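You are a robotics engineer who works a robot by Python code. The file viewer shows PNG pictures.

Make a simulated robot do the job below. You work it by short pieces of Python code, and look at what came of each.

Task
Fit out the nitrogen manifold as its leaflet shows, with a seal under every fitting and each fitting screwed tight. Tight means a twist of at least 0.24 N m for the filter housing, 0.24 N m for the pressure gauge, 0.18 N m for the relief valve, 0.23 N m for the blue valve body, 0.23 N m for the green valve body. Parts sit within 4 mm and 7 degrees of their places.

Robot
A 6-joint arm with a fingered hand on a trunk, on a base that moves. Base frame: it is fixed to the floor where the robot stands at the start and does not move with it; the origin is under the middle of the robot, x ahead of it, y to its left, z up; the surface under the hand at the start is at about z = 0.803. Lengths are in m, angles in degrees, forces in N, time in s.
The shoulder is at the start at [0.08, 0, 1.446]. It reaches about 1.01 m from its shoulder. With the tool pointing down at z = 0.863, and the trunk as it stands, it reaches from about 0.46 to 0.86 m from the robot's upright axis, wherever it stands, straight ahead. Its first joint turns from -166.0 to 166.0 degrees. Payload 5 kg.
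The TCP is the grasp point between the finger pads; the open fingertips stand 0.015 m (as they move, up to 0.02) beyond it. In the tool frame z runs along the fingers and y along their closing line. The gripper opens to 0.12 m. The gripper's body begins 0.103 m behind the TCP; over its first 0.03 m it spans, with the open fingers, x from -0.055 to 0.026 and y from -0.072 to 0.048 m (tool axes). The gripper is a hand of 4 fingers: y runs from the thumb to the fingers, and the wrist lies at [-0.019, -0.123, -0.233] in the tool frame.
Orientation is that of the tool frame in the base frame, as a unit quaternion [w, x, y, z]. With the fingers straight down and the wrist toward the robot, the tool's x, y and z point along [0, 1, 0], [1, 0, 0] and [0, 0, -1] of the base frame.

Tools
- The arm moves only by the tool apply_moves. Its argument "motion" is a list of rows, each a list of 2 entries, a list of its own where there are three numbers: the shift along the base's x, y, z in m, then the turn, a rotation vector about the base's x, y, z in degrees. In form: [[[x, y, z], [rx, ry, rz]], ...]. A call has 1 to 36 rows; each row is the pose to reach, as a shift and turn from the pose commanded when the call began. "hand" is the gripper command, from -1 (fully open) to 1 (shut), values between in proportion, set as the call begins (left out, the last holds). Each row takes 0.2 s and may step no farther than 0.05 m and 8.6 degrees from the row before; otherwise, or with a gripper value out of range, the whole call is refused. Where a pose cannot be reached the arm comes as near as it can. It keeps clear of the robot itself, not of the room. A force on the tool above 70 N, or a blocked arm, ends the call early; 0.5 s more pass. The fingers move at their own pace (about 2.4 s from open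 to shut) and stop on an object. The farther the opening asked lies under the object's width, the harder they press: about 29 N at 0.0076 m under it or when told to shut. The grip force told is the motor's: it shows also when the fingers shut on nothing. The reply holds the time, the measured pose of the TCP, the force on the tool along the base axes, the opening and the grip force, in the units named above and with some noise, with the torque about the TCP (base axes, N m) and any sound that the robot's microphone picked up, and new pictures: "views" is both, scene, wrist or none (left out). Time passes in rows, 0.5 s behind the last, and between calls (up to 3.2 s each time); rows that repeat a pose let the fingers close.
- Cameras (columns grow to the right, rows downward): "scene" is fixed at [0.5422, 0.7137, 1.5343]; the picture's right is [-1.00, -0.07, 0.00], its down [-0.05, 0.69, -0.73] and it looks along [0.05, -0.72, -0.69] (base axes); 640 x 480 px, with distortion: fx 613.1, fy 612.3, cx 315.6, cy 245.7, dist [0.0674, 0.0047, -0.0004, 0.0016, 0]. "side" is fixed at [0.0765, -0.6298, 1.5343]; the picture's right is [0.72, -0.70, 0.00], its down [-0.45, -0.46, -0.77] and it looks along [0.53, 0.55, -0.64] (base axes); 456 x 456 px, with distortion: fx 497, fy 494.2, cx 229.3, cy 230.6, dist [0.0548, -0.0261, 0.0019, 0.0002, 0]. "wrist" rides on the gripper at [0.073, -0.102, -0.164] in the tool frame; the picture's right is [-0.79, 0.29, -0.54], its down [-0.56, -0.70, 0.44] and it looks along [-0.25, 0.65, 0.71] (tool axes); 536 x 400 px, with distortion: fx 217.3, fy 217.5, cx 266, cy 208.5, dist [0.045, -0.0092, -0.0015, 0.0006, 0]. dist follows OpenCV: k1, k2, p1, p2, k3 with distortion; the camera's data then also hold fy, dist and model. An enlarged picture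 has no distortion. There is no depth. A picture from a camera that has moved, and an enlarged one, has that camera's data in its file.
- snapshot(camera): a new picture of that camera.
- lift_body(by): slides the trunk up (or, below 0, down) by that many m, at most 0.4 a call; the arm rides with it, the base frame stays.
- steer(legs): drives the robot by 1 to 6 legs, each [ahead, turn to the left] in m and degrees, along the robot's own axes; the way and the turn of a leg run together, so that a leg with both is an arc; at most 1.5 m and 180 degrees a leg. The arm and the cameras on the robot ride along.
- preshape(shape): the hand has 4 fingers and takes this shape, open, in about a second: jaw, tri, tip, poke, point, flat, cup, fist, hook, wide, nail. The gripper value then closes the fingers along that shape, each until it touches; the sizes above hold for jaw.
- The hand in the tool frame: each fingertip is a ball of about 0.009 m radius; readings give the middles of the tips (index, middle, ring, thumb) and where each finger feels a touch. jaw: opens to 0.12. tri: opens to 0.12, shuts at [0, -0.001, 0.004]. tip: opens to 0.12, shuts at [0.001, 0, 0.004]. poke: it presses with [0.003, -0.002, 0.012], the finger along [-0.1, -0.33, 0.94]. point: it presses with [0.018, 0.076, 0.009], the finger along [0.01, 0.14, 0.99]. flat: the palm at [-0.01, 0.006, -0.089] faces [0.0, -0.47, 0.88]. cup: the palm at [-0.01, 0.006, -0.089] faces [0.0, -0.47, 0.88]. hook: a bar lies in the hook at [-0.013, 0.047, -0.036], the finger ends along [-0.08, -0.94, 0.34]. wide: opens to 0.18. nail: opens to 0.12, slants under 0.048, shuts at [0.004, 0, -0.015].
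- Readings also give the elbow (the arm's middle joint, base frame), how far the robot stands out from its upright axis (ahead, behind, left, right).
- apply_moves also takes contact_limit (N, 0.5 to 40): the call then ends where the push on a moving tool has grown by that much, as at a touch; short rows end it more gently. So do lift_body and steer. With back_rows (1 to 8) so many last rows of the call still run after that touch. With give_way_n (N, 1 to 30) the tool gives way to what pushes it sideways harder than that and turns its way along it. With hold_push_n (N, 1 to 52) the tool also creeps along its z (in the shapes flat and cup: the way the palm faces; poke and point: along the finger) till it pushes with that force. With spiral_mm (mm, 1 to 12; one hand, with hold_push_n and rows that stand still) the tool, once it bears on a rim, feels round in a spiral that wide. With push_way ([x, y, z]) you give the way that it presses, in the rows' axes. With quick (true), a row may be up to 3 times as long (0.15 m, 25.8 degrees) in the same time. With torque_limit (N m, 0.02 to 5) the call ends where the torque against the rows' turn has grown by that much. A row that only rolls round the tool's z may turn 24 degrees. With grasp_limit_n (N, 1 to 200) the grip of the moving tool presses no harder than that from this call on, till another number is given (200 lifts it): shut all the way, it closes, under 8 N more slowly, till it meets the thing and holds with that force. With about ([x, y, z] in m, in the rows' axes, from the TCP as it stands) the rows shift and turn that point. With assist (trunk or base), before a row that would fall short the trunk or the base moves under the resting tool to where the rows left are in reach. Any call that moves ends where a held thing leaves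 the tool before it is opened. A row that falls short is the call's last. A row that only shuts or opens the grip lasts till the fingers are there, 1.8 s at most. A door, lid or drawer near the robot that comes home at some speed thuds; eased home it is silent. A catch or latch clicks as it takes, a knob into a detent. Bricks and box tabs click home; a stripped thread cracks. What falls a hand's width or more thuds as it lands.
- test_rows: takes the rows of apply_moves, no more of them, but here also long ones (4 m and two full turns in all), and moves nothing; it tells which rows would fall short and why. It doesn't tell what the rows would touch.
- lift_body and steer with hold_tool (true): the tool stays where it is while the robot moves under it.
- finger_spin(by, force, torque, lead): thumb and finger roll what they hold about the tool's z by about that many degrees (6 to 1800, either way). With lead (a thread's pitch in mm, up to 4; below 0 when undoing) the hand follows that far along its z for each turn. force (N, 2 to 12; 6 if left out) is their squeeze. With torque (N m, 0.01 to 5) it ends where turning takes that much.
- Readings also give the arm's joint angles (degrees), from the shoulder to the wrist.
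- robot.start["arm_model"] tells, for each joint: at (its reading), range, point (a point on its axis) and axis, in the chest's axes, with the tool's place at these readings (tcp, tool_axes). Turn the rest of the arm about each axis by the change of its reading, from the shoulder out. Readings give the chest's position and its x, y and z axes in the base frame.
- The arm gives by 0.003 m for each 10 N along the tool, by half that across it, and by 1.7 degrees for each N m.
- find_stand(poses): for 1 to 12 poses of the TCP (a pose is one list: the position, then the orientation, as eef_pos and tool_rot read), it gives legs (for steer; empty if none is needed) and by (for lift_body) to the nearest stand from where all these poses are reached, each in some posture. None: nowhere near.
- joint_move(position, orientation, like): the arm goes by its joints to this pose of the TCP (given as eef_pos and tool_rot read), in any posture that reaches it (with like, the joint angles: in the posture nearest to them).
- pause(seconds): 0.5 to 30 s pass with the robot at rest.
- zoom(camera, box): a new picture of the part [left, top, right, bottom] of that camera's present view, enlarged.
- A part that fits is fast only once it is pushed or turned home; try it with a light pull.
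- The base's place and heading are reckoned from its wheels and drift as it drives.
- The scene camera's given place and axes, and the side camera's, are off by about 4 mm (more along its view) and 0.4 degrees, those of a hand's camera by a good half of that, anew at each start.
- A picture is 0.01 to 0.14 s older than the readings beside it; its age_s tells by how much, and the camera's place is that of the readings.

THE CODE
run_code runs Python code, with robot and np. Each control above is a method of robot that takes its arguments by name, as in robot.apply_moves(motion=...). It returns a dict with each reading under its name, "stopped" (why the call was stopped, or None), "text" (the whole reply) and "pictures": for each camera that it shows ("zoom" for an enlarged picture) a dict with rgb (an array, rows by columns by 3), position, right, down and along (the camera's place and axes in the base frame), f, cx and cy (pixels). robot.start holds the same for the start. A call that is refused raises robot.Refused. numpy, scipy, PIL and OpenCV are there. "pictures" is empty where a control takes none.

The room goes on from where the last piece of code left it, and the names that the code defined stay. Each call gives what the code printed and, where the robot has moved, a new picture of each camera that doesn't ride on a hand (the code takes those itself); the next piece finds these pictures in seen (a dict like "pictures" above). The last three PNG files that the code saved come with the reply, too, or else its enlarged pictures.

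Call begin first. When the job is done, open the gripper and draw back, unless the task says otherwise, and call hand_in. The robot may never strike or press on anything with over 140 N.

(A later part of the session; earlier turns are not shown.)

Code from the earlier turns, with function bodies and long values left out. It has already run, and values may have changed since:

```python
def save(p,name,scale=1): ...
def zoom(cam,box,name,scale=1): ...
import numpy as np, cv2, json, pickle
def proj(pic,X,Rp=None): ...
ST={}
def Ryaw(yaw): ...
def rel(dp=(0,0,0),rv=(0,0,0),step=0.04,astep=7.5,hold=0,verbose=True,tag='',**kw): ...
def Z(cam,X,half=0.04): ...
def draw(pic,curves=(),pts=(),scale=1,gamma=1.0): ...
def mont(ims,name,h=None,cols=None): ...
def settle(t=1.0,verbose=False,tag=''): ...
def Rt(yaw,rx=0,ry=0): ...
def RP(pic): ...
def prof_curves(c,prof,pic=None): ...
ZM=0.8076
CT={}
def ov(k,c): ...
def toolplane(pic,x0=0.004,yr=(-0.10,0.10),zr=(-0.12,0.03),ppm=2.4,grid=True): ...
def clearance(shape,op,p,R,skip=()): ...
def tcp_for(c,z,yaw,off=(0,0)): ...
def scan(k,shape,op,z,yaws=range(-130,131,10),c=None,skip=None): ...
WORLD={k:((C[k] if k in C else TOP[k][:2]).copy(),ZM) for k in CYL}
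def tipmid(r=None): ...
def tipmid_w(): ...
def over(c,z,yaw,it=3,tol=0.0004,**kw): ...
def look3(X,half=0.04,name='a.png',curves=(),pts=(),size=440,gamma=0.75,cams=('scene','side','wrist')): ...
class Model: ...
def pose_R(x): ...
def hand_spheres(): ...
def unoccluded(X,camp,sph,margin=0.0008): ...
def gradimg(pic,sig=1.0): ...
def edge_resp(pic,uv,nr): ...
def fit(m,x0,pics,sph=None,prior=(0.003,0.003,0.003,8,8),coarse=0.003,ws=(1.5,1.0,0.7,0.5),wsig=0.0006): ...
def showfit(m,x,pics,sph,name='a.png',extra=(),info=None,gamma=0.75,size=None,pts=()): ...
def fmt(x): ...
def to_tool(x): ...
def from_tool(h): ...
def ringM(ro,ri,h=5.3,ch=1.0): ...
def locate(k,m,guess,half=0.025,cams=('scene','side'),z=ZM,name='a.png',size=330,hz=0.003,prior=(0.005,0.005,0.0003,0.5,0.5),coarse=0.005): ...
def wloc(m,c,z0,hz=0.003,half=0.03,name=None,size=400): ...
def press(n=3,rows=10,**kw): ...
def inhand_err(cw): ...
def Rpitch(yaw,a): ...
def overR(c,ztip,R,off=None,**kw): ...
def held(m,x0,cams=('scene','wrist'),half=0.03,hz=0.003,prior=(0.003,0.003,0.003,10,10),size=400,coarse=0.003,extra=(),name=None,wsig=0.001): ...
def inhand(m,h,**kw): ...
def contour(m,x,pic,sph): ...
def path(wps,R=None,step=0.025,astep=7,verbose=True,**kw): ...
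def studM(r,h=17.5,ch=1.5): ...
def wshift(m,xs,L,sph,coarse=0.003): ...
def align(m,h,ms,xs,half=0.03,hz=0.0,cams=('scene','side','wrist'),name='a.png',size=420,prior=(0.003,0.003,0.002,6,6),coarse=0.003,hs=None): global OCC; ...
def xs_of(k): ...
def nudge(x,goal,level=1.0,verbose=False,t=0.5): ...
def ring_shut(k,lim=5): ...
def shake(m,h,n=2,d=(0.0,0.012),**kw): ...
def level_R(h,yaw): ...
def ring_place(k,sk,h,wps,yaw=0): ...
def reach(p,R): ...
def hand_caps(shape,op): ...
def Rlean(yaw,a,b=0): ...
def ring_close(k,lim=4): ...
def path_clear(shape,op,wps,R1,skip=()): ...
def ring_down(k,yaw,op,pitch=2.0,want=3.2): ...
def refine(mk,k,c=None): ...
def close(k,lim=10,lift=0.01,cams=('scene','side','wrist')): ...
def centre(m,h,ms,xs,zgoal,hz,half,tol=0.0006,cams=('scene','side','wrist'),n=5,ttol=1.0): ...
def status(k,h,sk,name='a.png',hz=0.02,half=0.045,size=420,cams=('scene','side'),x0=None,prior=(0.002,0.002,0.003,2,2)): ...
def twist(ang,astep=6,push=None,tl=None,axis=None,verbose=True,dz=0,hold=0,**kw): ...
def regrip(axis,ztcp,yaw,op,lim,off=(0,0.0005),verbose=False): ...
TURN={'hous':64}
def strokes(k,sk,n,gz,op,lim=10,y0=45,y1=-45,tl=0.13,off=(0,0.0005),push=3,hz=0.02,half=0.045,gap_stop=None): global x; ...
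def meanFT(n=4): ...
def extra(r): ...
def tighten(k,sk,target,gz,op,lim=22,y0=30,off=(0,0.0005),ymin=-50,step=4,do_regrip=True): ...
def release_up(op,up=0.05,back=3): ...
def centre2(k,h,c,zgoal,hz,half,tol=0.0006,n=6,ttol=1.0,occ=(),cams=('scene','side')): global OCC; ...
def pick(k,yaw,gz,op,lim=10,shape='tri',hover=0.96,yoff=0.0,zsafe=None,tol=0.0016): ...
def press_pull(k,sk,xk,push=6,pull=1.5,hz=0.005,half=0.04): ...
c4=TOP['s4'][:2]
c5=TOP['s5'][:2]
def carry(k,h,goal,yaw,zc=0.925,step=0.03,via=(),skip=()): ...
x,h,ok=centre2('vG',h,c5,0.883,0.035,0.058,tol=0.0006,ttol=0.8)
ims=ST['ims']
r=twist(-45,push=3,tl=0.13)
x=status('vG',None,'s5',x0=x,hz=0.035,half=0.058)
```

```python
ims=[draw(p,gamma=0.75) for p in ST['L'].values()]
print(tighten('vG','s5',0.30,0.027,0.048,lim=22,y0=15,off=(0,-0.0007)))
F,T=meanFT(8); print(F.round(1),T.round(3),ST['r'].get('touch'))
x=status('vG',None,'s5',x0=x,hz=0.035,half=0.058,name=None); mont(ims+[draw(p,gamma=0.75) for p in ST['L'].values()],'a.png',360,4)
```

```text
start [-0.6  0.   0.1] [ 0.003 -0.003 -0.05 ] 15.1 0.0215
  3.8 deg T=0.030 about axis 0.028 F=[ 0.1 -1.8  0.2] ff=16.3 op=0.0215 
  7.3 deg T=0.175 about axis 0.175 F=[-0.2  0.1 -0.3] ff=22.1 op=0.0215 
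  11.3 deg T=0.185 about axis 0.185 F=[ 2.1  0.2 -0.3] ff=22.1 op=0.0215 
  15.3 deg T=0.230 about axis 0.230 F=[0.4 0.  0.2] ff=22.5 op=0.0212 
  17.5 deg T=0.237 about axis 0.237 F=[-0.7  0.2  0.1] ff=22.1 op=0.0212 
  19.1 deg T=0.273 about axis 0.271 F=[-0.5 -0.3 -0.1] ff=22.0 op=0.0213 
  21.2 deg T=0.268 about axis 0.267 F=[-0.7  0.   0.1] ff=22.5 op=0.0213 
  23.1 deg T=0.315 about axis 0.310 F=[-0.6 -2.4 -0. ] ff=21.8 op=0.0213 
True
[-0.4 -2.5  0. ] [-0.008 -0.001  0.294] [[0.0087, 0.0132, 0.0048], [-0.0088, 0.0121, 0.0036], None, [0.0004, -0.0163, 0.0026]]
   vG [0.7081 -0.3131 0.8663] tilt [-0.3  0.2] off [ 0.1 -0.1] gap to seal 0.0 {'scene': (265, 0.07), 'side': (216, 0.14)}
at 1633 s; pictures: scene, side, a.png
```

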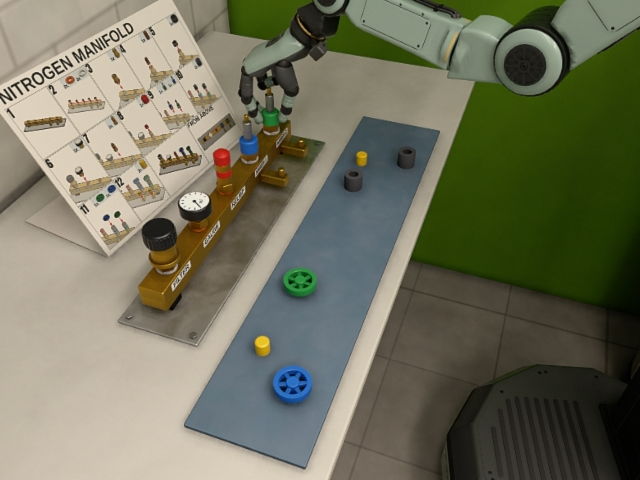

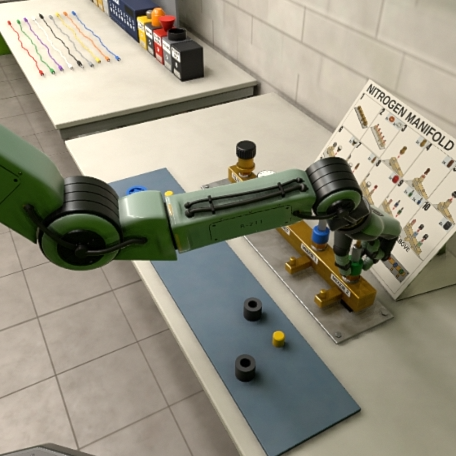

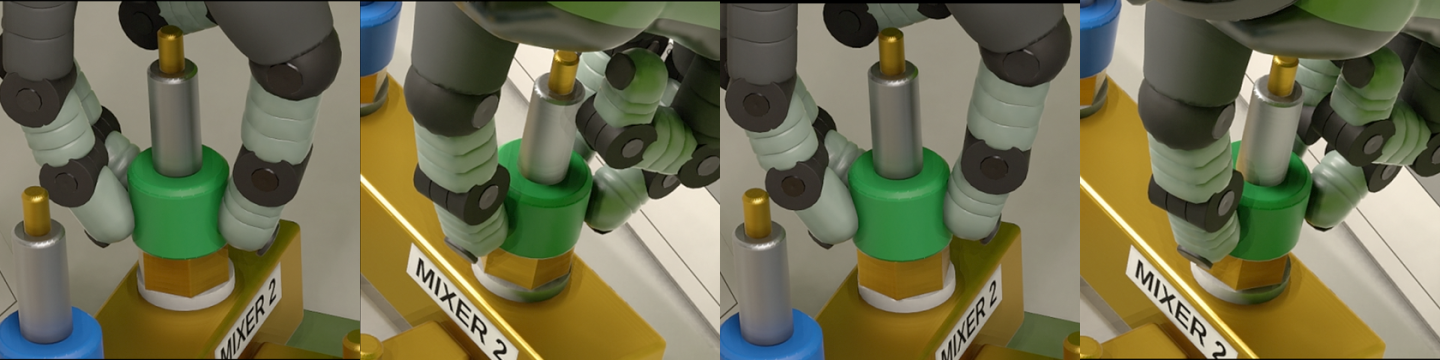

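```python
r=twist(-3,astep=1.5,verbose=False); F,T=meanFT(8); print(F.round(1),T.round(3),extra(r))
release_up(0.052,0.095,back=6)
WORLD['vG']=(c5.copy(),0.8663)
for k in ['sl1','sl2']: scan(k,'tri',0.052,ZM+0.019+0.0045,yaws=range(-60,41,10))
pick('sl1',-10,0.019,0.052,lim=8,hover=0.99,yoff=0.0)
h=close('sl1',8)
```

```text
[-1.7 -0.5  0.1] [-0.018  0.01   0.288] []
free hand [ 0.05  0.1  -0.08] [0.005 0.002 0.005] []
sl1 tri -60:23 -50:30 -40:35 -30:38 -20:41 -10:45 0:46 10:48 20:47 30:40 40:33
sl2 tri -60:46 -50:39 -40:33 -30:27 -20:23 -10:22 0:24 10:23 20:23 30:25 40:30
  wrist sees it off by [0.1 0.7] (217, 0.04)
  wrist sees it off by [ 0.1 -1. ] (244, 0.09)
  part in tool [-0.4  1.1  5.3]
 t=1655.9 p=[0.5413, -0.2175, 0.8319] yaw=-9.8 tilt=[ 0.2 -0.1] F=[-0.2, 0.0, 0.8] T=[-0.02, 0.01, -0.01] op=0.0236 ff=7.0 | mean force: [0.14, -0.05, 0.17] | touch: [[0.0086, 0.0115, 0.0047], [-0.0095, 0.0122, 0.0046], -, [0.0011, -0.0195, 0.0039]] | joints allow a turn about the tool's z of: [140.0, -150.0]
   [[0.0115, 0.0179, 0.0051], [-0.0111, 0.0182, 0.0051], [-0.0332, -0.0066, -0.0758], [-0.0006, -0.0262, 0.004]]
  held [0.5388 -0.2181 0.8080] tilt [-1.2  0.2] {'scene': (185, 0.06), 'side': (141, 0.07), 'wrist': (172, 0.05), 'wsh': [1.0, 0.3]} tool [-1.  -2.5 23.9] [1.2 0.2]
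 t=1657.6 p=[0.5432, -0.2181, 0.8406] yaw=-9.8 tilt=[ 0.2 -0.1] F=[0.4, -0.8, 0.0] T=[0.0, 0.0, 0.02] op=0.0234 ff=7.9 | mean force: [-0.3, -0.04, 0.18] | touch: [[0.009, 0.0124, 0.0045], [-0.0096, 0.0123, 0.0048], -, [0.0005, -0.0186, 0.004]]
  held [0.5403 -0.2170 0.8181] tilt [-0.8 -0.5] {'scene': (180, 0.06), 'side': (139, 0.07), 'wrist': (170, 0.07), 'wsh': [0.6, -0.4]} tool [ 0.6 -3.1 22.5] [ 0.7 -0.4]
at 1658 s; pictures: scene, side, a.png
```

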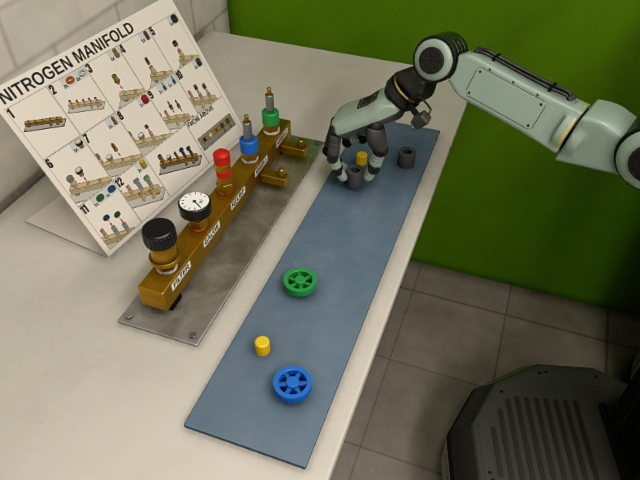

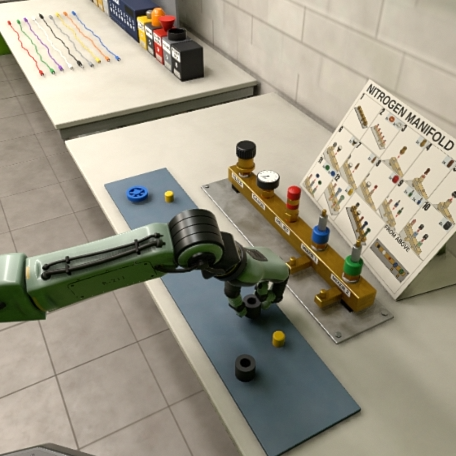

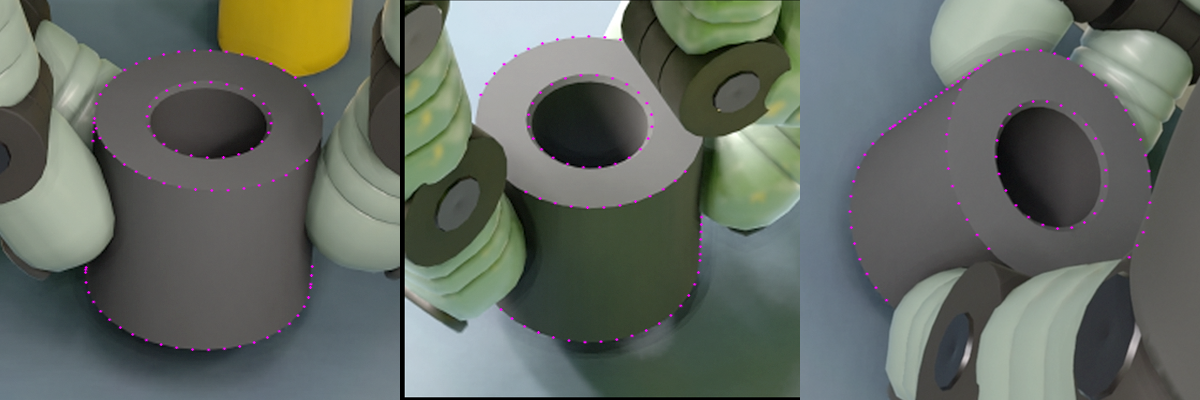

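```python
def sleeve_on(k,h,c,sk,via=()):
    z0=0.8663
    carry(k,h,np.r_[c,z0+0.094],-12,zc=0.972,via=via)
    x,h,ok=centre2(k,h,c,z0+0.090,0.010,0.035,tol=0.0015,ttol=0.8)
    if np.linalg.norm(x[:2]-c)>0.002: return x,h
    nudge(x,np.r_[c,z0+0.080],0)
    x,h,ok=centre2(k,h,c,z0+0.079,0.010,0.035,tol=0.0004,ttol=0.8); ims=ST['ims']
    if ok:
        r=rel([0,0,-0.044],step=0.002,contact_limit=3.5); r=settle(0.5,True)
        x=status(k,h,sk,hz=0.012,name=None,half=0.04); print('foot over the body foot',x[2]-z0); mont(ims+ST['ims'],'a.png',360,4)
    return x,h
cB=np.array([0.7356,-0.2167]); cG=np.array([0.7082,-0.3130])
x,h=sleeve_on('sl1',h,cB,'s4')
```

```text
clearance (0.026257715923858845, 'vB', np.float64(0.88))
 t=1665.0 p=[0.7376, -0.2175, 0.9812] yaw=-12.0 tilt=[-0.1  0.8] F=[0.4, 0.2, -0.7] T=[0.03, 0.0, 0.01] op=0.0234 ff=7.8 | mean force: [-0.31, -0.04, -0.11] | touch: [[0.0096, 0.012, 0.0052], [-0.0081, 0.0121, 0.0045], -, [-0.0001, -0.0189, 0.0039]]
  part [0.7359 -0.2175 0.9590] tilt [ 0.3 -0.4] off [ 0.3 -0.8] {'scene': (167, 0.18), 'side': (172, 0.09)}
  part [0.7359 -0.2174 0.9560] tilt [ 0.3 -0.5] off [ 0.3 -0.7] {'scene': (168, 0.16), 'side': (179, 0.09)}
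  part [0.7355 -0.2175 0.9455] tilt [ 0.3 -0.4] off [-0.1 -0.8] {'scene': (163, 0.2), 'side': (173, 0.09)}
  part [0.7355 -0.2166 0.9453] tilt [ 0.3 -0.5] off [-0.1  0.1] {'scene': (167, 0.17), 'side': (171, 0.11)}
 t=1672.8 p=[0.738, -0.2163, 0.9293] yaw=-12.0 tilt=[-0.1  0.8] F=[1.6, -1.0, 0.9] T=[0.02, -0.06, 0.01] op=0.022 ff=8.1 | touch: [[0.0104, 0.011, 0.0054], [-0.0096, 0.0115, 0.0053], -, [-0.0001, -0.0193, 0.0043]] | joints allow a turn about the tool's z of: [100.0, -60.0] | stopped in row 22: the force on the tool changed by as much as was asked; the commanded pose now lies on the row's line, as far along as the tool got
 t=1673.3 p=[0.7383, -0.216, 0.9292] yaw=-12.0 tilt=[0.1 0.8] F=[0.8, -1.7, 1.3] T=[-0.07, 0.0, -0.03] op=0.0217 ff=8.3 | mean force: [0.71, -1.6, 0.62] | touch: [[0.0088, 0.0112, 0.0045], [-0.0101, 0.0112, 0.005], -, [-0.0002, -0.0193, 0.0042]]
   sl1 [0.7350 -0.2157 0.9060] tilt [ 0.4 -0.2] off [-0.4  1.1] gap to seal 39.7 {'scene': (166, 0.14), 'side': (162, 0.12)}
foot over the body foot 0.039680708334140835
at 1673 s; pictures: scene, side, a.png
```

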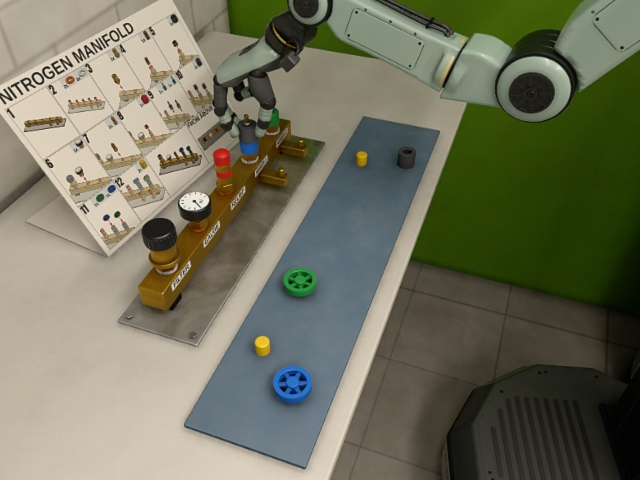

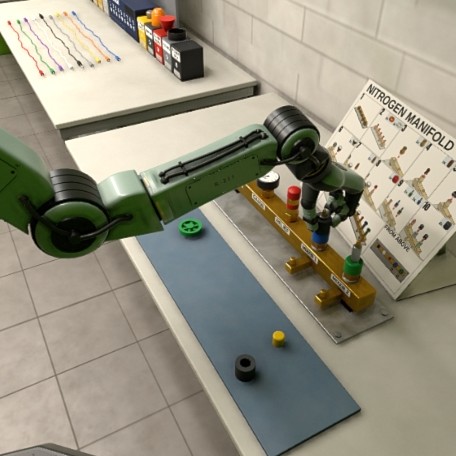

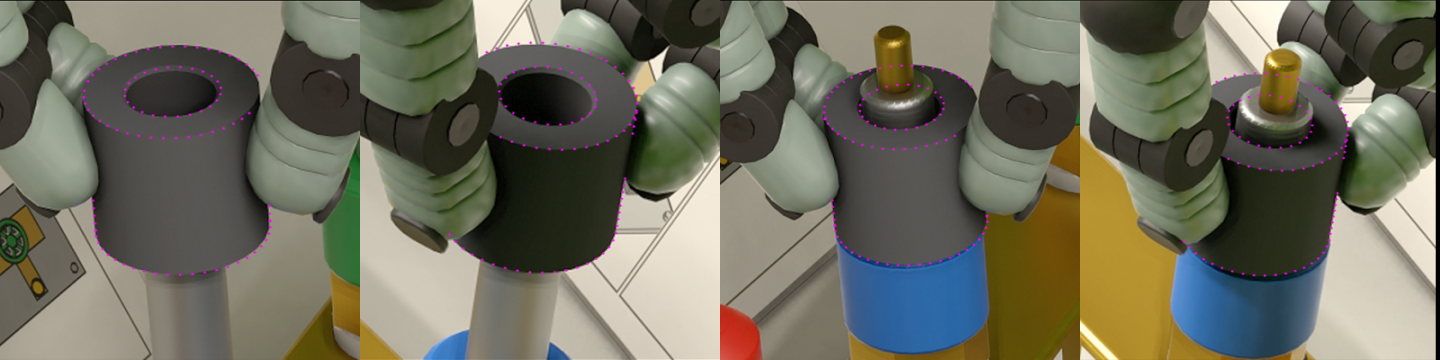

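```python
r=press(6,8); x=status('sl1',None,'s4',x0=x,hz=0.012,half=0.04,name=None)
rel([0,0,0.003],step=0.0015,verbose=False)
release_up(0.054,0.065,back=0); WORLD['sl1']=(cB.copy(),0.906)
x=status('sl1',None,'s4',x0=x,hz=0.012,half=0.04,name='b.png')
pick('sl2',0,0.019,0.052,lim=8,hover=0.99,yoff=-0.001)
h=close('sl2',8)
x,h=sleeve_on('sl2',h,cG,'s5')
```

```text
t=1675.2 p=[0.7388, -0.2156, 0.9277] yaw=-12.0 tilt=[0.1 0.8] F=[-0.3, -2.8, 4.9] T=[-0.03, 0.05, -0.03] op=0.0218 ff=8.3 | mean force: [0.46, -2.21, 5.11] | touch: [[0.0089, 0.0114, 0.0044], [-0.0105, 0.0111, 0.0043], -, [-0.0008, -0.0187, 0.0039]] | joints allow a turn about the tool's z of: [100.0, -60.0]
   sl1 [0.7350 -0.2158 0.9059] tilt [ 0.3 -0.1] off [-0.4  1.1] gap to seal 39.6 {'scene': (160, 0.12), 'side': (157, 0.08)}
free hand [-0.02  0.05 -0.23] [-0.002  0.01  -0.005] []
   sl1 [0.7351 -0.2158 0.9058] tilt [ 0.3 -0.1] off [-0.3  1.1] gap to seal 39.5 {'scene': (229, 0.12), 'side': (238, 0.08)}
  wrist sees it off by [-0.5  1.7] (218, 0.05)
  wrist sees it off by [0.2 0.8] (241, 0.05)
  part in tool [-1.2  0.   5.5]
 t=1692.4 p=[0.441, -0.2951, 0.8321] yaw=0.4 tilt=[-0.2  0.4] F=[0.0, 0.5, 0.2] T=[-0.01, 0.02, -0.01] op=0.024 ff=7.1 | mean force: [0.03, -0.09, 0.24] | touch: [[0.0068, 0.0159, 0.0056], [-0.0082, 0.0148, 0.0054], -, [-0.0002, -0.0149, 0.0034]] | joints allow a turn about the tool's z of: [150.0, -80.0]
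   [[0.0107, 0.0201, 0.0043], [-0.0118, 0.0222, 0.0049], [-0.0327, -0.0062, -0.0763], [-0.0002, -0.0232, 0.0039]]
  held [0.4404 -0.2967 0.8079] tilt [0.4 0.5] {'scene': (170, 0.06), 'side': (107, 0.09), 'wrist': (151, 0.06), 'wsh': [-0.4, -0.5]} tool [-1.8 -0.5 24.2] [-0.   0.3]
 t=1694.0 p=[0.441, -0.2978, 0.8402] yaw=0.4 tilt=[-0.2  0.4] F=[-0.2, -0.2, -0.2] T=[0.01, 0.0, 0.01] op=0.0248 ff=7.9 | mean force: [0.02, 0.32, 0.01] | touch: [[0.0068, 0.0151, 0.0044], [-0.0077, 0.0157, 0.0039], -, [0.0007, -0.015, 0.004]]
  held [0.4403 -0.2966 0.8174] tilt [0.4 1.3] {'scene': (165, 0.06), 'side': (91, 0.05), 'wrist': (151, 0.05), 'wsh': [-1.0, -0.6]} tool [ 1.  -0.6 22.8] [0.  1.1]
clearance (0.02711542354851062, 'vG', np.float64(0.92))
 t=1701.9 p=[0.7054, -0.3137, 0.9824] yaw=-12.1 tilt=[ 0.9 -0.3] F=[-0.2, 0.4, 0.7] T=[-0.02, -0.01, 0.0] op=0.0246 ff=7.8 | mean force: [-0.12, 0.05, -0.28] | touch: [[0.0071, 0.014, 0.005], [-0.0087, 0.0148, 0.0041], -, [-0.0003, -0.0158, 0.0036]]
  part [0.7052 -0.3141 0.9592] tilt [-1.5 -0.7] off [-3.  -1.1] {'scene': (159, 0.18), 'side': (175, 0.09)}
  part [0.7088 -0.3125 0.9574] tilt [ 2.  -2.4] off [0.6 0.5] {'scene': (171, 0.2), 'side': (174, 0.11)}
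  part [0.7085 -0.3138 0.9558] tilt [ 0.2 -0. ] off [ 0.3 -0.8] {'scene': (177, 0.16), 'side': (173, 0.12)}
  part [0.7077 -0.3127 0.9455] tilt [ 0.1 -0.1] off [-0.5  0.3] {'scene': (177, 0.17), 'side': (175, 0.13)}
  part [0.7077 -0.3126 0.9455] tilt [ 0.2 -0.1] off [-0.5  0.4] {'scene': (175, 0.18), 'side': (174, 0.11)}
  part [0.7077 -0.3126 0.9455] tilt [0.2 0. ] off [-0.5  0.4] {'scene': (171, 0.2), 'side': (176, 0.1)}
  part [0.7090 -0.3130 0.9452] tilt [ 0.1 -0.1] off [0.8 0. ] {'scene': (171, 0.2), 'side': (174, 0.11)}
  part [0.7090 -0.3130 0.9451] tilt [ 0.1 -0.1] off [ 0.8 -0. ] {'scene': (176, 0.18), 'side': (173, 0.13)}
  part [0.7081 -0.3133 0.9458] tilt [ 0.  -0.1] off [-0.1 -0.3] {'scene': (170, 0.21), 'side': (177, 0.11)}
 t=1714.5 p=[0.7097, -0.3142, 0.9299] yaw=-12.0 tilt=[-1.6 -0.8] F=[-0.2, 0.2, 1.7] T=[0.0, 0.0, 0.03] op=0.0249 ff=8.2 | touch: [[0.0065, 0.0141, 0.0054], [-0.0088, 0.0146, 0.0043], -, [-0.0003, -0.016, 0.0039]] | joints allow a turn about the tool's z of: [100.0, -50.0] | stopped in row 22: the force on the tool changed by as much as was asked; the commanded pose now lies on the row's line, as far along as the tool got
 t=1715.0 p=[0.7098, -0.3142, 0.9298] yaw=-12.0 tilt=[-1.6 -0.9] F=[-0.3, 0.2, 2.2] T=[0.01, -0.01, -0.02] op=0.0248 ff=8.2 | mean force: [-0.39, 0.27, 2.08] | touch: [[0.007, 0.0145, 0.0049], [-0.0085, 0.0148, 0.0038], -, [0.0003, -0.0159, 0.0043]]
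   sl2 [0.7081 -0.3133 0.9061] tilt [0.5 0.4] off [ 0.1 -0.3] gap to seal 39.8 {'scene': (171, 0.16), 'side': (166, 0.12)}
foot over the body foot 0.0398148931141985
at 1715 s; pictures: scene, side, b.png, a.png
```

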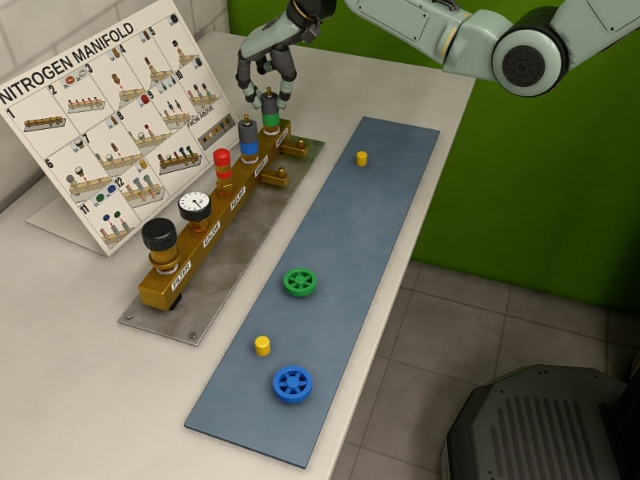

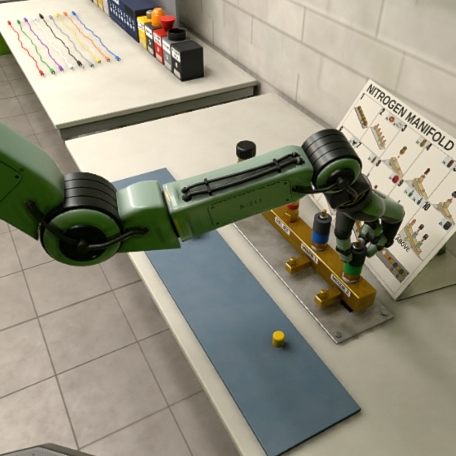

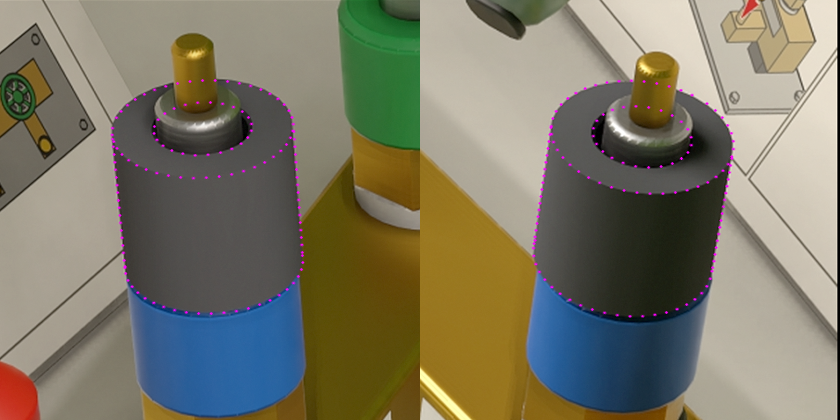

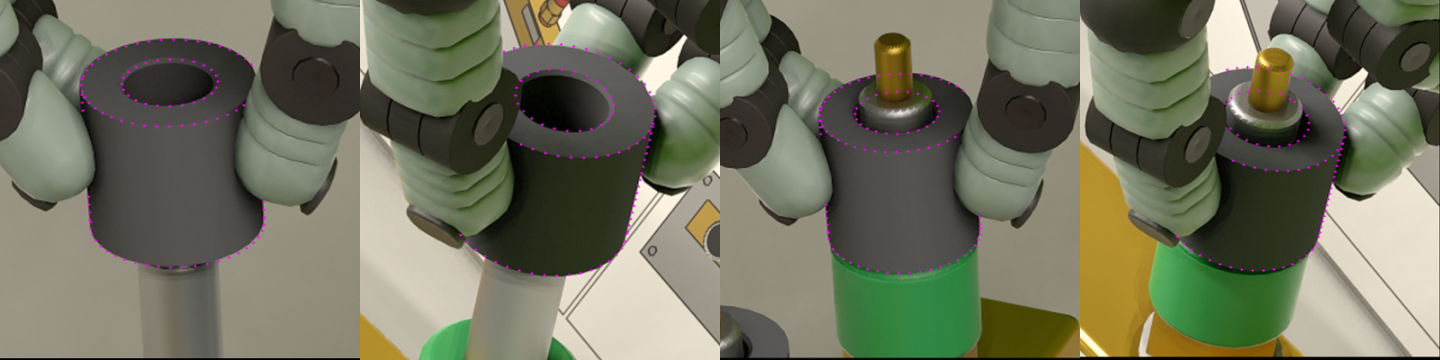

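```python
r=press(5,6); rel([0,0,0.003],step=0.0015,verbose=False)
release_up(0.054,0.065,back=0); WORLD['sl2']=(cG.copy(),0.906)
scan('wheelB','tri',0.070,ZM+0.013+0.0045,yaws=range(-60,41,10))
path([[0.62,-0.25,1.0]],None,verbose=False)
pick('wheelB',-10,0.0135,0.070,lim=8,hover=0.99,yoff=-0.001)
h=close('wheelB',8)
```

```text
t=1716.5 p=[0.7097, -0.3143, 0.9294] yaw=-12.0 tilt=[-1.6 -0.8] F=[0.2, 0.7, 3.5] T=[0.0, 0.0, 0.0] op=0.0248 ff=7.6 | mean force: [-0.38, 0.39, 4.31] | touch: [[0.0067, 0.0138, 0.0048], [-0.0089, 0.0145, 0.0041], -, [0.0004, -0.0157, 0.0042]] | joints allow a turn about the tool's z of: [100.0, -50.0]
free hand [-0.04 -0.18  0.01] [0.015 0.    0.002] []
wheelB tri -60:5 -50:7 -40:4 -30:7 -20:13 -10:22 0:30 10:31 20:34 30:38 40:41
  wrist sees it off by [ 0.9 -1.2] (304, 0.13)
  wrist sees it off by [ 0.7 -0.3] (274, 0.08)
  part in tool [ 1.2 -0.6  4.6]
 t=1740.2 p=[0.6116, 0.2366, 0.8255] yaw=-10.3 tilt=[-0.1 -0.1] F=[-0.5, -0.9, -0.6] T=[-0.04, -0.02, -0.01] op=0.0445 ff=7.7 | mean force: [-0.02, -0.1, 0.0] | touch: [[0.0072, 0.0254, 0.0033], [-0.0078, 0.0243, 0.0042], -, [0.0001, -0.0255, 0.0025]] | joints allow a turn about the tool's z of: [80.0, -140.0]
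   [[0.0109, 0.0293, 0.0059], [-0.0111, 0.0301, 0.0044], [-0.0333, -0.0075, -0.0761], [0.0002, -0.0319, 0.0033]]
  held [0.6107 0.2380 0.8080] tilt [-0.5  0.5] {'scene': (246, 0.07), 'side': (212, 0.06), 'wrist': (203, 0.09), 'wsh': [0.9, -0.0]} tool [ 1.2 -1.1 17.5] [0.5 0.3]
 t=1741.9 p=[0.6127, 0.2381, 0.8347] yaw=-10.3 tilt=[-0.1 -0.1] F=[0.4, 0.1, -0.1] T=[0.0, -0.01, 0.01] op=0.0445 ff=8.2 | mean force: [0.02, 0.18, -0.33] | touch: [[0.0078, 0.0256, 0.0045], [-0.0082, 0.0239, 0.0036], -, [0.0002, -0.0258, 0.0035]]
  held [0.6110 0.2383 0.8182] tilt [-0.5  0.4] {'scene': (245, 0.08), 'side': (216, 0.06), 'wrist': (202, 0.09), 'wsh': [0.6, 0.2]} tool [-0.  -1.7 16.5] [0.5 0.2]
at 1742 s; pictures: scene, side, a.png
```

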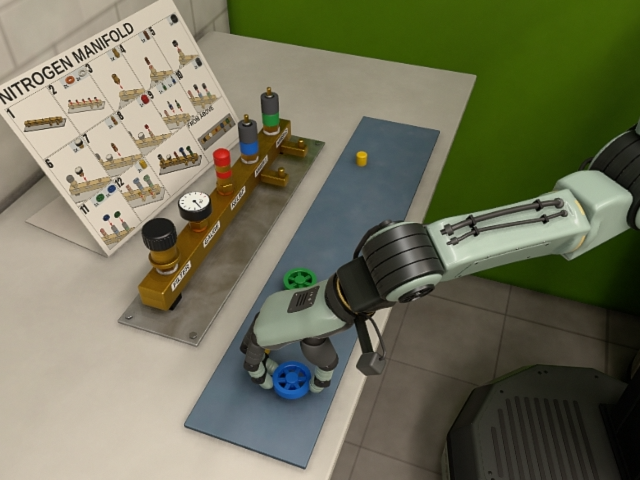

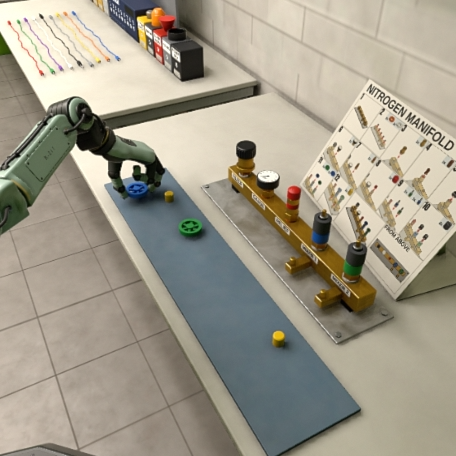

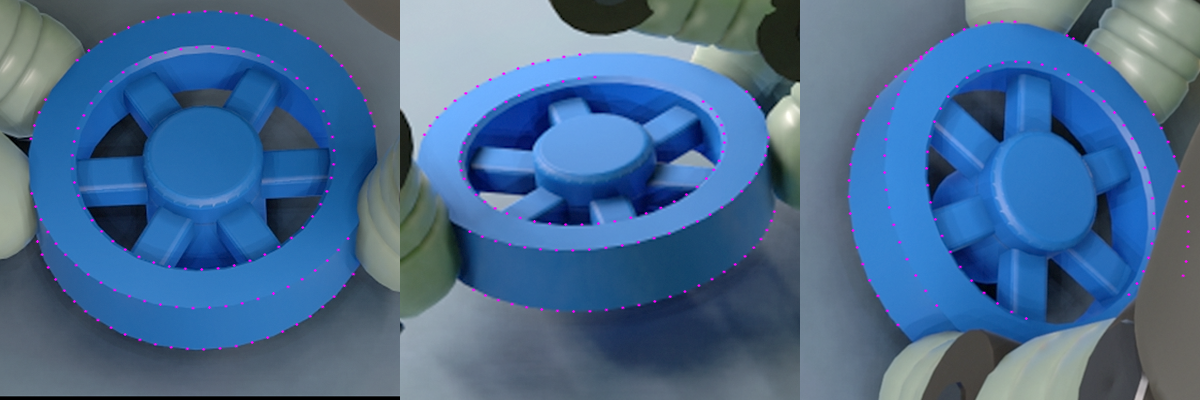

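```python
pa=zoom('side',[368,236,414,286],'tmp.png'); pa=dict(pa); pa['cam']='side'
pb=zoom('scene',[194,108,242,156],'tmp.png'); pb=dict(pb); pb['cam']='scene'
mont([draw(pa,scale=1.6),draw(pb,scale=1.52)],'a.png',730)
```

```text
at 1742 s; pictures: tmp.png, a.png
```

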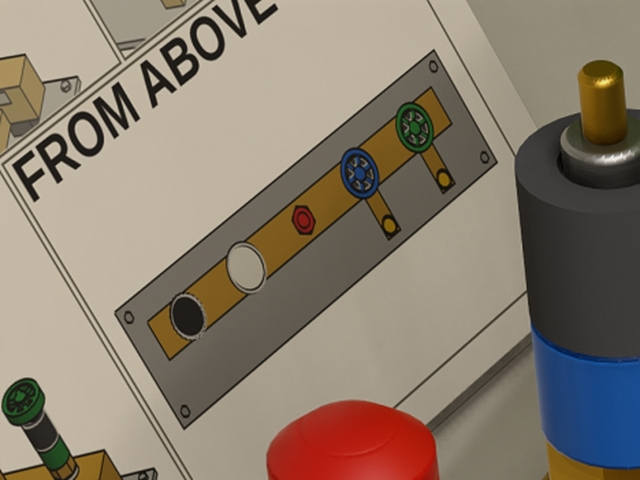

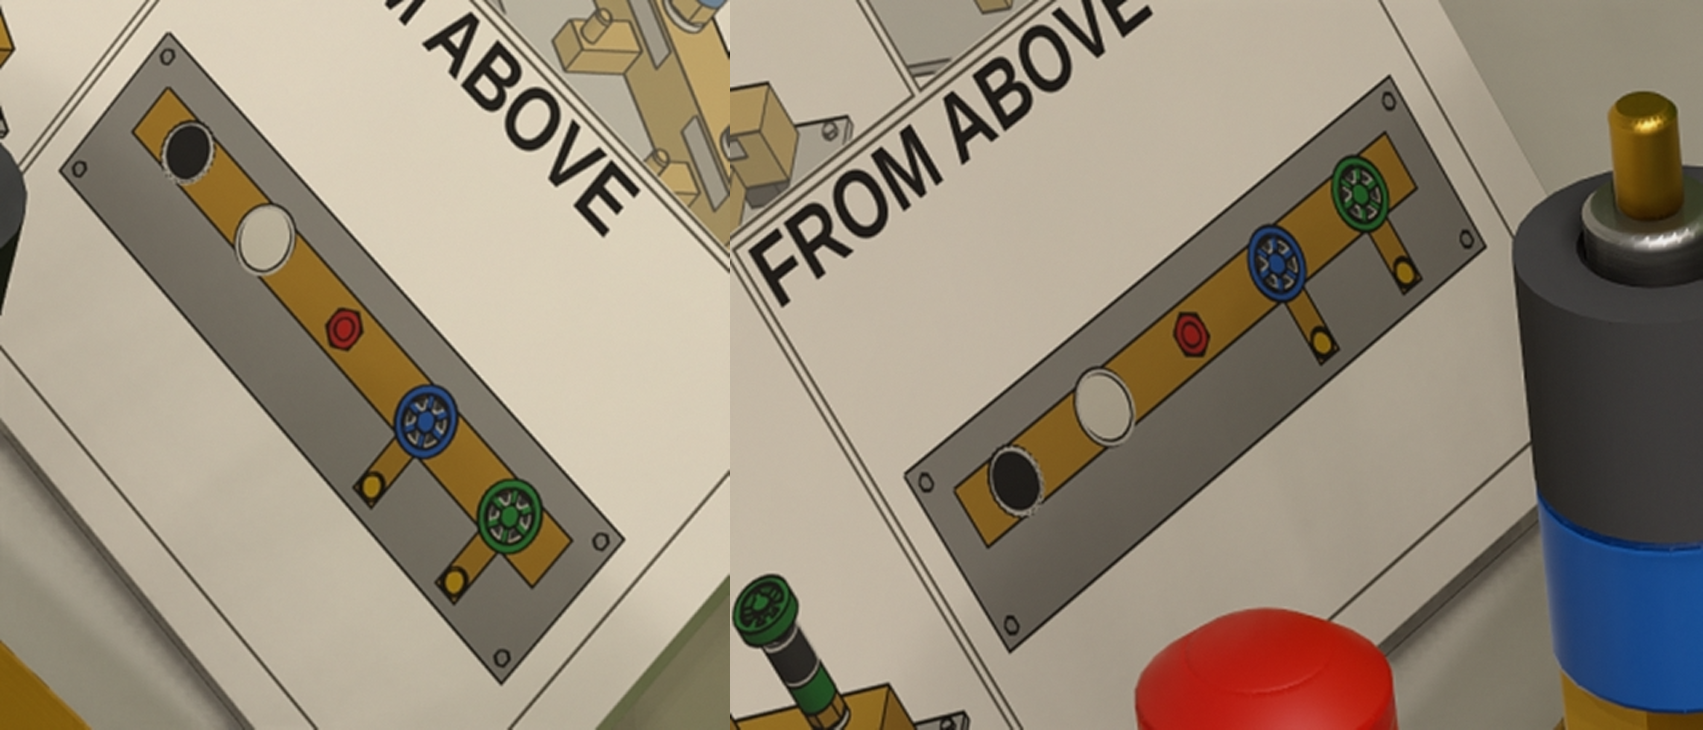

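```python
im=draw(pa,scale=1.6)
Hm=cv2.getPerspectiveTransform(np.float32([(169,33),(625,539),(501,685),(60,170)]),np.float32([(0,0),(540*6,0),(540*6,140*6),(0,140*6)]))
w=cv2.warpPerspective(im,Hm,(540*6,140*6),flags=cv2.INTER_CUBIC)
def topview(pic,c,z,half=0.035,n=420):
    """seen from above, the bar running left to right as in the leaflet"""
    u=np.array([-0.2743,-0.9616]); v=np.array([-0.9616,0.2743]); t=np.linspace(-half,half,n); A,B=np.meshgrid(t,t)
    X=np.concatenate([np.array(c[:2])+A[...,None]*u+B[...,None]*v,np.full((n,n,1),z)],-1); uv=proj(pic,X).astype(np.float32)
    return cv2.remap(pic['rgb'],uv[...,0],uv[...,1],cv2.INTER_CUBIC)
xw=from_tool(h)
tb=topview(Z('scene',xw[:3]+[0,0,0.015],0.04),xw,xw[2]+0.0145); cg_=WORLD['wheelG'][0]; tg=topview(CT['wheelG']['scene'],cg_,ZM+0.0145)
mont([w[60:480,1950:3100],tb,tg],'a.png',300)
```

```text
at 1742 s; pictures: a.png
```

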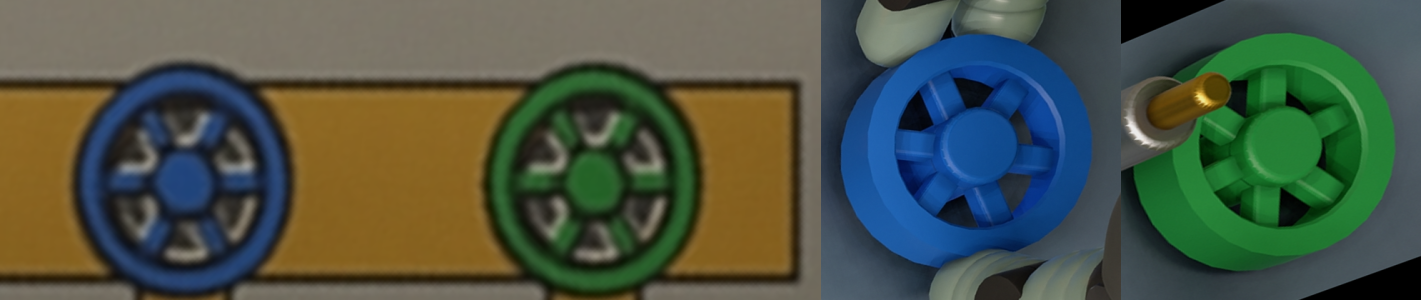

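```python
carry('wheelB',h,np.r_[cB,0.8663+0.096],-3,zc=0.975,via=[(0.64,-0.15)])
zt=0.8663+0.0877
x,h,ok=centre2('wheelB',h,cB,zt+0.003,0.008,0.04,tol=0.0004,ttol=0.8,n=8); ims=ST['ims']
save(topview(Z('scene',x[:3]+[0,0,0.015],0.04),x,x[2]+0.0145,n=300),'b.png')
if ok:
    r=rel([0,0,-0.019],step=0.0015,contact_limit=3); r=settle(0.5,True)
    x=status('wheelB',h,'s4',hz=0.008,name=None,half=0.04); print('foot under the stem top',zt-x[2]); mont(ims+ST['ims'],'a.png',360,4)
```

```text
clearance (0.023327964909774755, 'vB', np.float64(0.93))
 t=1751.9 p=[0.7359, -0.2152, 0.9788] yaw=-3.2 tilt=[-0.1  0.6] F=[-0.9, -0.8, -0.6] T=[-0.02, 0.02, 0.03] op=0.044 ff=8.3 | mean force: [-0.03, 0.11, -0.23] | touch: [[0.0088, 0.0235, 0.0053], [-0.0083, 0.0244, 0.0042], -, [-0.0006, -0.0259, 0.0048]]
  part [0.7348 -0.2131 0.9583] tilt [-0.2  0.1] off [-0.8  3.6] {'scene': (242, 0.1), 'side': (90, 0.16)}
  part [0.7365 -0.2200 0.9541] tilt [-0.2 -0.5] off [ 0.9 -3.3] {'scene': (231, 0.13), 'side': (196, 0.11)}
  part [0.7355 -0.2173 0.9568] tilt [-0.6 -0.6] off [-0.1 -0.6] {'scene': (235, 0.1), 'side': (196, 0.12)}
  part [0.7358 -0.2162 0.9573] tilt [0.1 0.5] off [0.2 0.5] {'scene': (235, 0.11), 'side': (193, 0.11)}
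  part [0.7357 -0.2162 0.9572] tilt [0.1 0.6] off [0.1 0.5] {'scene': (233, 0.11), 'side': (193, 0.12)}
  part [0.7351 -0.2163 0.9568] tilt [0.3 0.2] off [-0.5  0.4] {'scene': (233, 0.14), 'side': (198, 0.11)}
  part [0.7354 -0.2176 0.9577] tilt [ 0.1 -0. ] off [-0.2 -0.9] {'scene': (236, 0.12), 'side': (194, 0.1)}
  part [0.7354 -0.2167 0.9564] tilt [0.2 0. ] off [-0.2  0. ] {'scene': (234, 0.1), 'side': (193, 0.11)}
 t=1762.0 p=[0.7357, -0.2155, 0.9634] yaw=-3.2 tilt=[0.1 1.1] F=[-0.1, 0.2, 0.7] T=[-0.01, 0.01, 0.01] op=0.0446 ff=8.0 | touch: [[0.0087, 0.0243, 0.0039], [-0.0076, 0.0244, 0.0043], -, [0.0005, -0.0257, 0.0044]] | joints allow a turn about the tool's z of: [110.0, -60.0] | stopped in row 13: the force on the tool changed by as much as was asked; the commanded pose now lies on the row's line, as far along as the tool got
 t=1762.5 p=[0.7359, -0.2152, 0.9633] yaw=-3.2 tilt=[0.1 1.1] F=[0.3, 0.8, 0.4] T=[0.01, 0.01, -0.03] op=0.0451 ff=7.4 | mean force: [-0.05, 0.71, 0.82] | touch: [[0.0084, 0.0245, 0.004], [-0.0083, 0.0233, 0.0046], -, [-0.0005, -0.0263, 0.004]]
   wheelB [0.7351 -0.2167 0.9412] tilt [0.9 0.3] off [-0.3  0.1] gap to seal 74.9 {'scene': (231, 0.12), 'side': (201, 0.12)}
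foot under the stem top 0.012806911227984275
at 1763 s; pictures: scene, side, b.png, a.png
```

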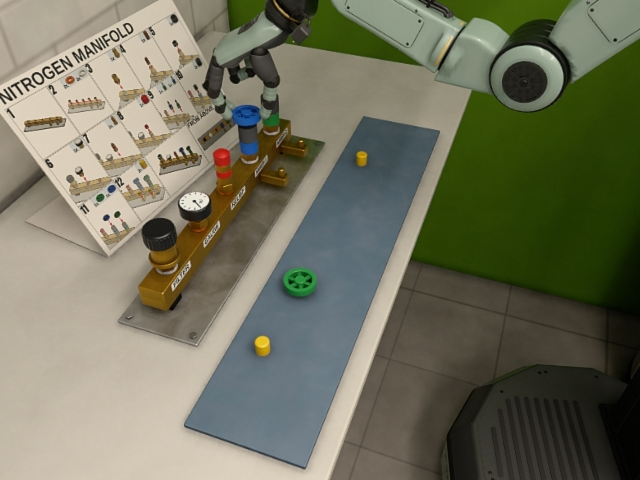

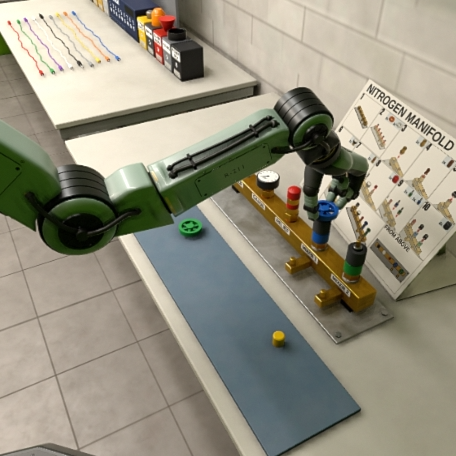

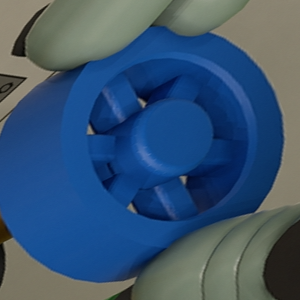

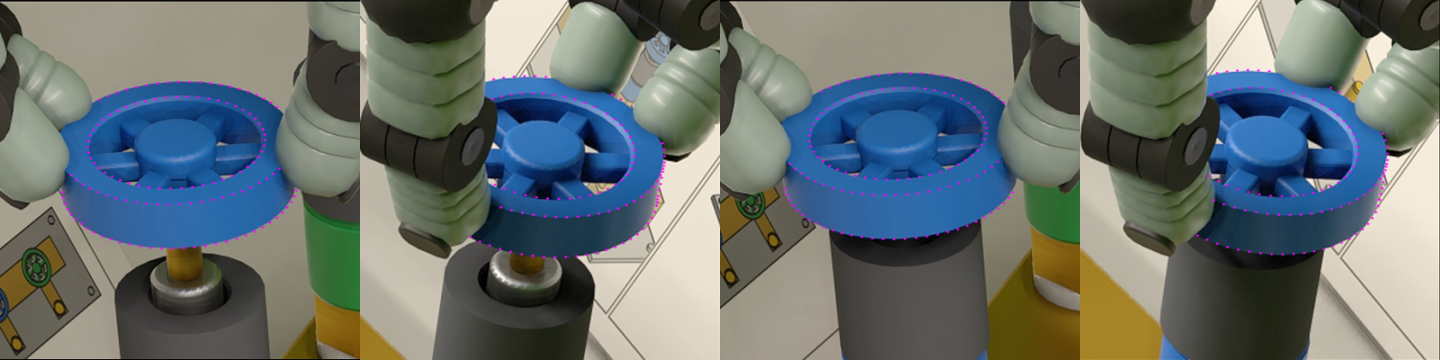

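```python
for f in [5,9]:
    r=press(f,8); x=status('wheelB',None,'s4',x0=x,hz=0.008,half=0.04)
    if 'heard' in r['text']: break
```

```text
t=1764.4 p=[0.7377, -0.2162, 0.964] yaw=-3.2 tilt=[0.2 1.1] F=[0.1, 0.4, 3.7] T=[-0.03, -0.01, -0.04] op=0.0439 ff=8.3 | mean force: [-0.01, 0.47, 4.41] | touch: [[0.0076, 0.0237, 0.0051], [-0.0079, 0.024, 0.0035], -, [0.0, -0.0256, 0.0037]] | joints allow a turn about the tool's z of: [110.0, -60.0] | heard: snap
   wheelB [0.7356 -0.2168 0.9413] tilt [0.1 0.1] off [0.2 0. ] gap to seal 75.0 {'scene': (239, 0.09), 'side': (192, 0.12)}
at 1764 s; pictures: scene, side, a.png
```

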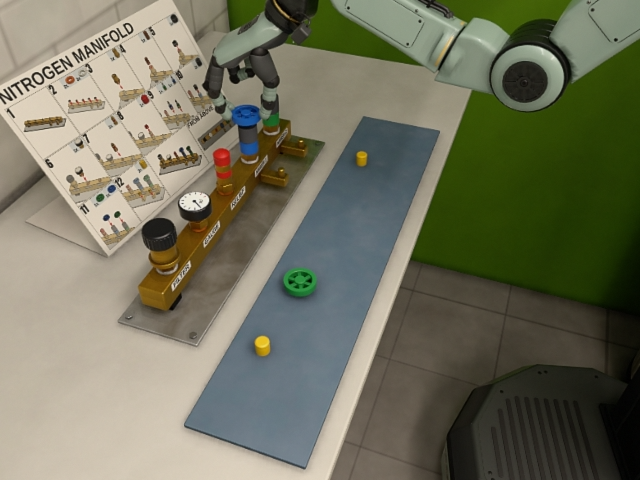

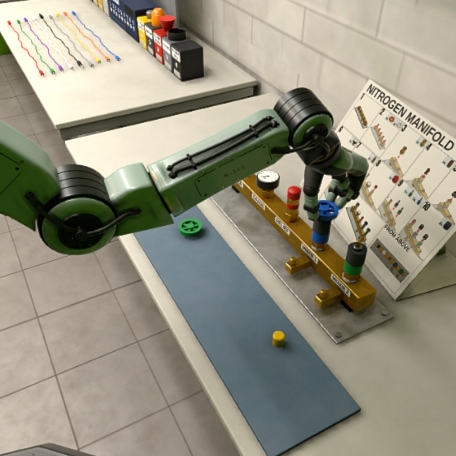

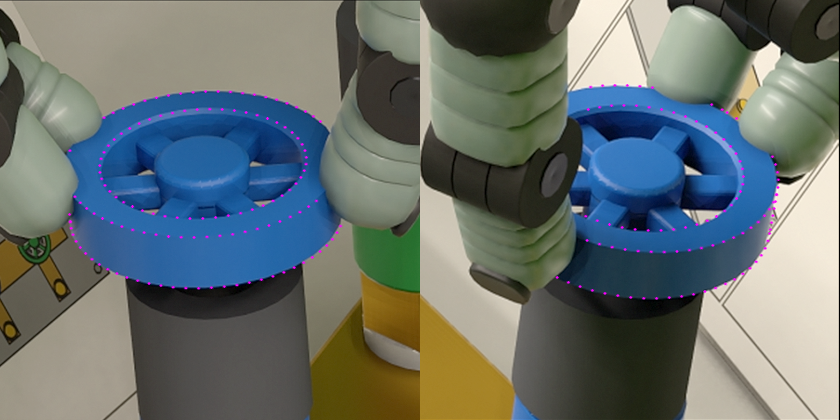

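```python
xb,F=press_pull('wheelB','s4',x,push=6,pull=1.0,hz=0.008,half=0.04)
if abs(xb[2]-x[2])<0.0008:
    release_up(0.070,0.04,back=0); WORLD['wheelB']=(cB.copy(),0.9413)
    path([[0.64,-0.15,1.01]],None,verbose=False)
    scan('wheelG','tri',0.070,ZM+0.013+0.0045,yaws=range(-20,41,10))
    pick('wheelG',14,0.0135,0.070,lim=8,hover=0.98,yoff=-0.001)
    r=rel([0,0,-0.004],step=0.001,contact_limit=1.5)
    h=close('wheelG',8)
```

```text
t=1766.2 p=[0.7378, -0.2164, 0.9638] yaw=-3.2 tilt=[0.2 1. ] F=[-0.8, 0.4, 5.4] T=[0.03, -0.01, 0.03] op=0.0438 ff=8.2 | mean force: [-0.18, 0.19, 5.19] | touch: [[0.0082, 0.0239, 0.0048], [-0.0078, 0.0238, 0.0042], -, [0.0003, -0.0266, 0.0047]] | joints allow a turn about the tool's z of: [110.0, -60.0]
   wheelB [0.7357 -0.2169 0.9413] tilt [ 0. -0.] off [ 0.3 -0. ] gap to seal 75.0 {'scene': (239, 0.1), 'side': (196, 0.12)}
pull [np.float64(2.7), np.float64(2.7), np.float64(1.3), np.float64(-1.0)]
   wheelB [0.7357 -0.2169 0.9413] tilt [ 0.1 -0. ] off [ 0.3 -0. ] gap to seal 75.0 {'scene': (240, 0.1), 'side': (189, 0.12)}
free hand [-0.11 -0.12  0.07] [-0.008  0.02   0.002] []
wheelG tri -20:87 -10:86 0:88 10:87 20:78 30:70 40:63
  wrist sees it off by [-0.9 -0.6] (309, 0.09)
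  wrist sees it off by [-0.  -0.8] (294, 0.08)
  part in tool [-0.4  1.6  7.5]
  wrist sees it off by [-0.5  0.1] (287, 0.08)
  part in tool [ 1.  -2.4  5.2]
  wrist sees it off by [ 0.3 -1.7] (288, 0.1)
  part in tool [-2.6  0.8  4. ]
  wrist sees it off by [-0.9  1.3] (298, 0.08)
  part in tool [ 4.1 -3.4  4.2]
 t=1792.8 p=[0.6215, 0.0469, 0.8234] yaw=14.4 tilt=[-0.2 -0.3] F=[-0.3, 0.1, 1.7] T=[0.02, -0.04, -0.02] op=0.0712 ff=0.0 | touch: [[0.0167, 0.0472, 0.0145], -, -, -] | joints allow a turn about the tool's z of: [150.0, -120.0] | stopped in row 4: the force on the tool changed by as much as was asked; the commanded pose now lies on the row's line, as far along as the tool got
 t=1795.1 p=[0.6215, 0.047, 0.8231] yaw=14.4 tilt=[-0.2 -0.3] F=[0.5, -0.7, 0.1] T=[0.03, 0.01, -0.01] op=0.0439 ff=7.8 | mean force: [0.18, 0.11, 0.18] | touch: [[0.01, 0.0233, 0.005], [-0.0085, 0.0218, 0.0046], -, [0.0021, -0.0252, 0.0025]] | joints allow a turn about the tool's z of: [150.0, -120.0]
   [[0.011, 0.0302, 0.0052], [-0.0107, 0.0284, 0.0048], [-0.0336, -0.0068, -0.0744], [-0.0004, -0.0343, 0.003]]
  held [0.6188 0.0494 0.8078] tilt [-0.1  0.9] {'scene': (289, 0.06), 'side': (208, 0.07), 'wrist': (241, 0.09), 'wsh': [1.9, -0.5]} tool [ 3.1 -1.9 15.3] [-0.3  0.6]
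 t=1796.9 p=[0.6206, 0.0463, 0.8327] yaw=14.4 tilt=[-0.2 -0.3] F=[-0.3, 1.2, 0.1] T=[-0.04, 0.0, 0.03] op=0.0439 ff=8.2 | mean force: [-0.08, 0.21, -0.28] | touch: [[0.0099, 0.0246, 0.0041], [-0.0088, 0.0225, 0.0049], -, [0.0022, -0.026, 0.0029]]
  held [0.6183 0.0493 0.8178] tilt [-0.2  0.5] {'scene': (293, 0.09), 'side': (207, 0.07), 'wrist': (236, 0.09), 'wsh': [-0.1, 0.8]} tool [ 3.5 -1.4 14.9] [-0.1  0.3]
at 1797 s; pictures: scene, side, a.png
```

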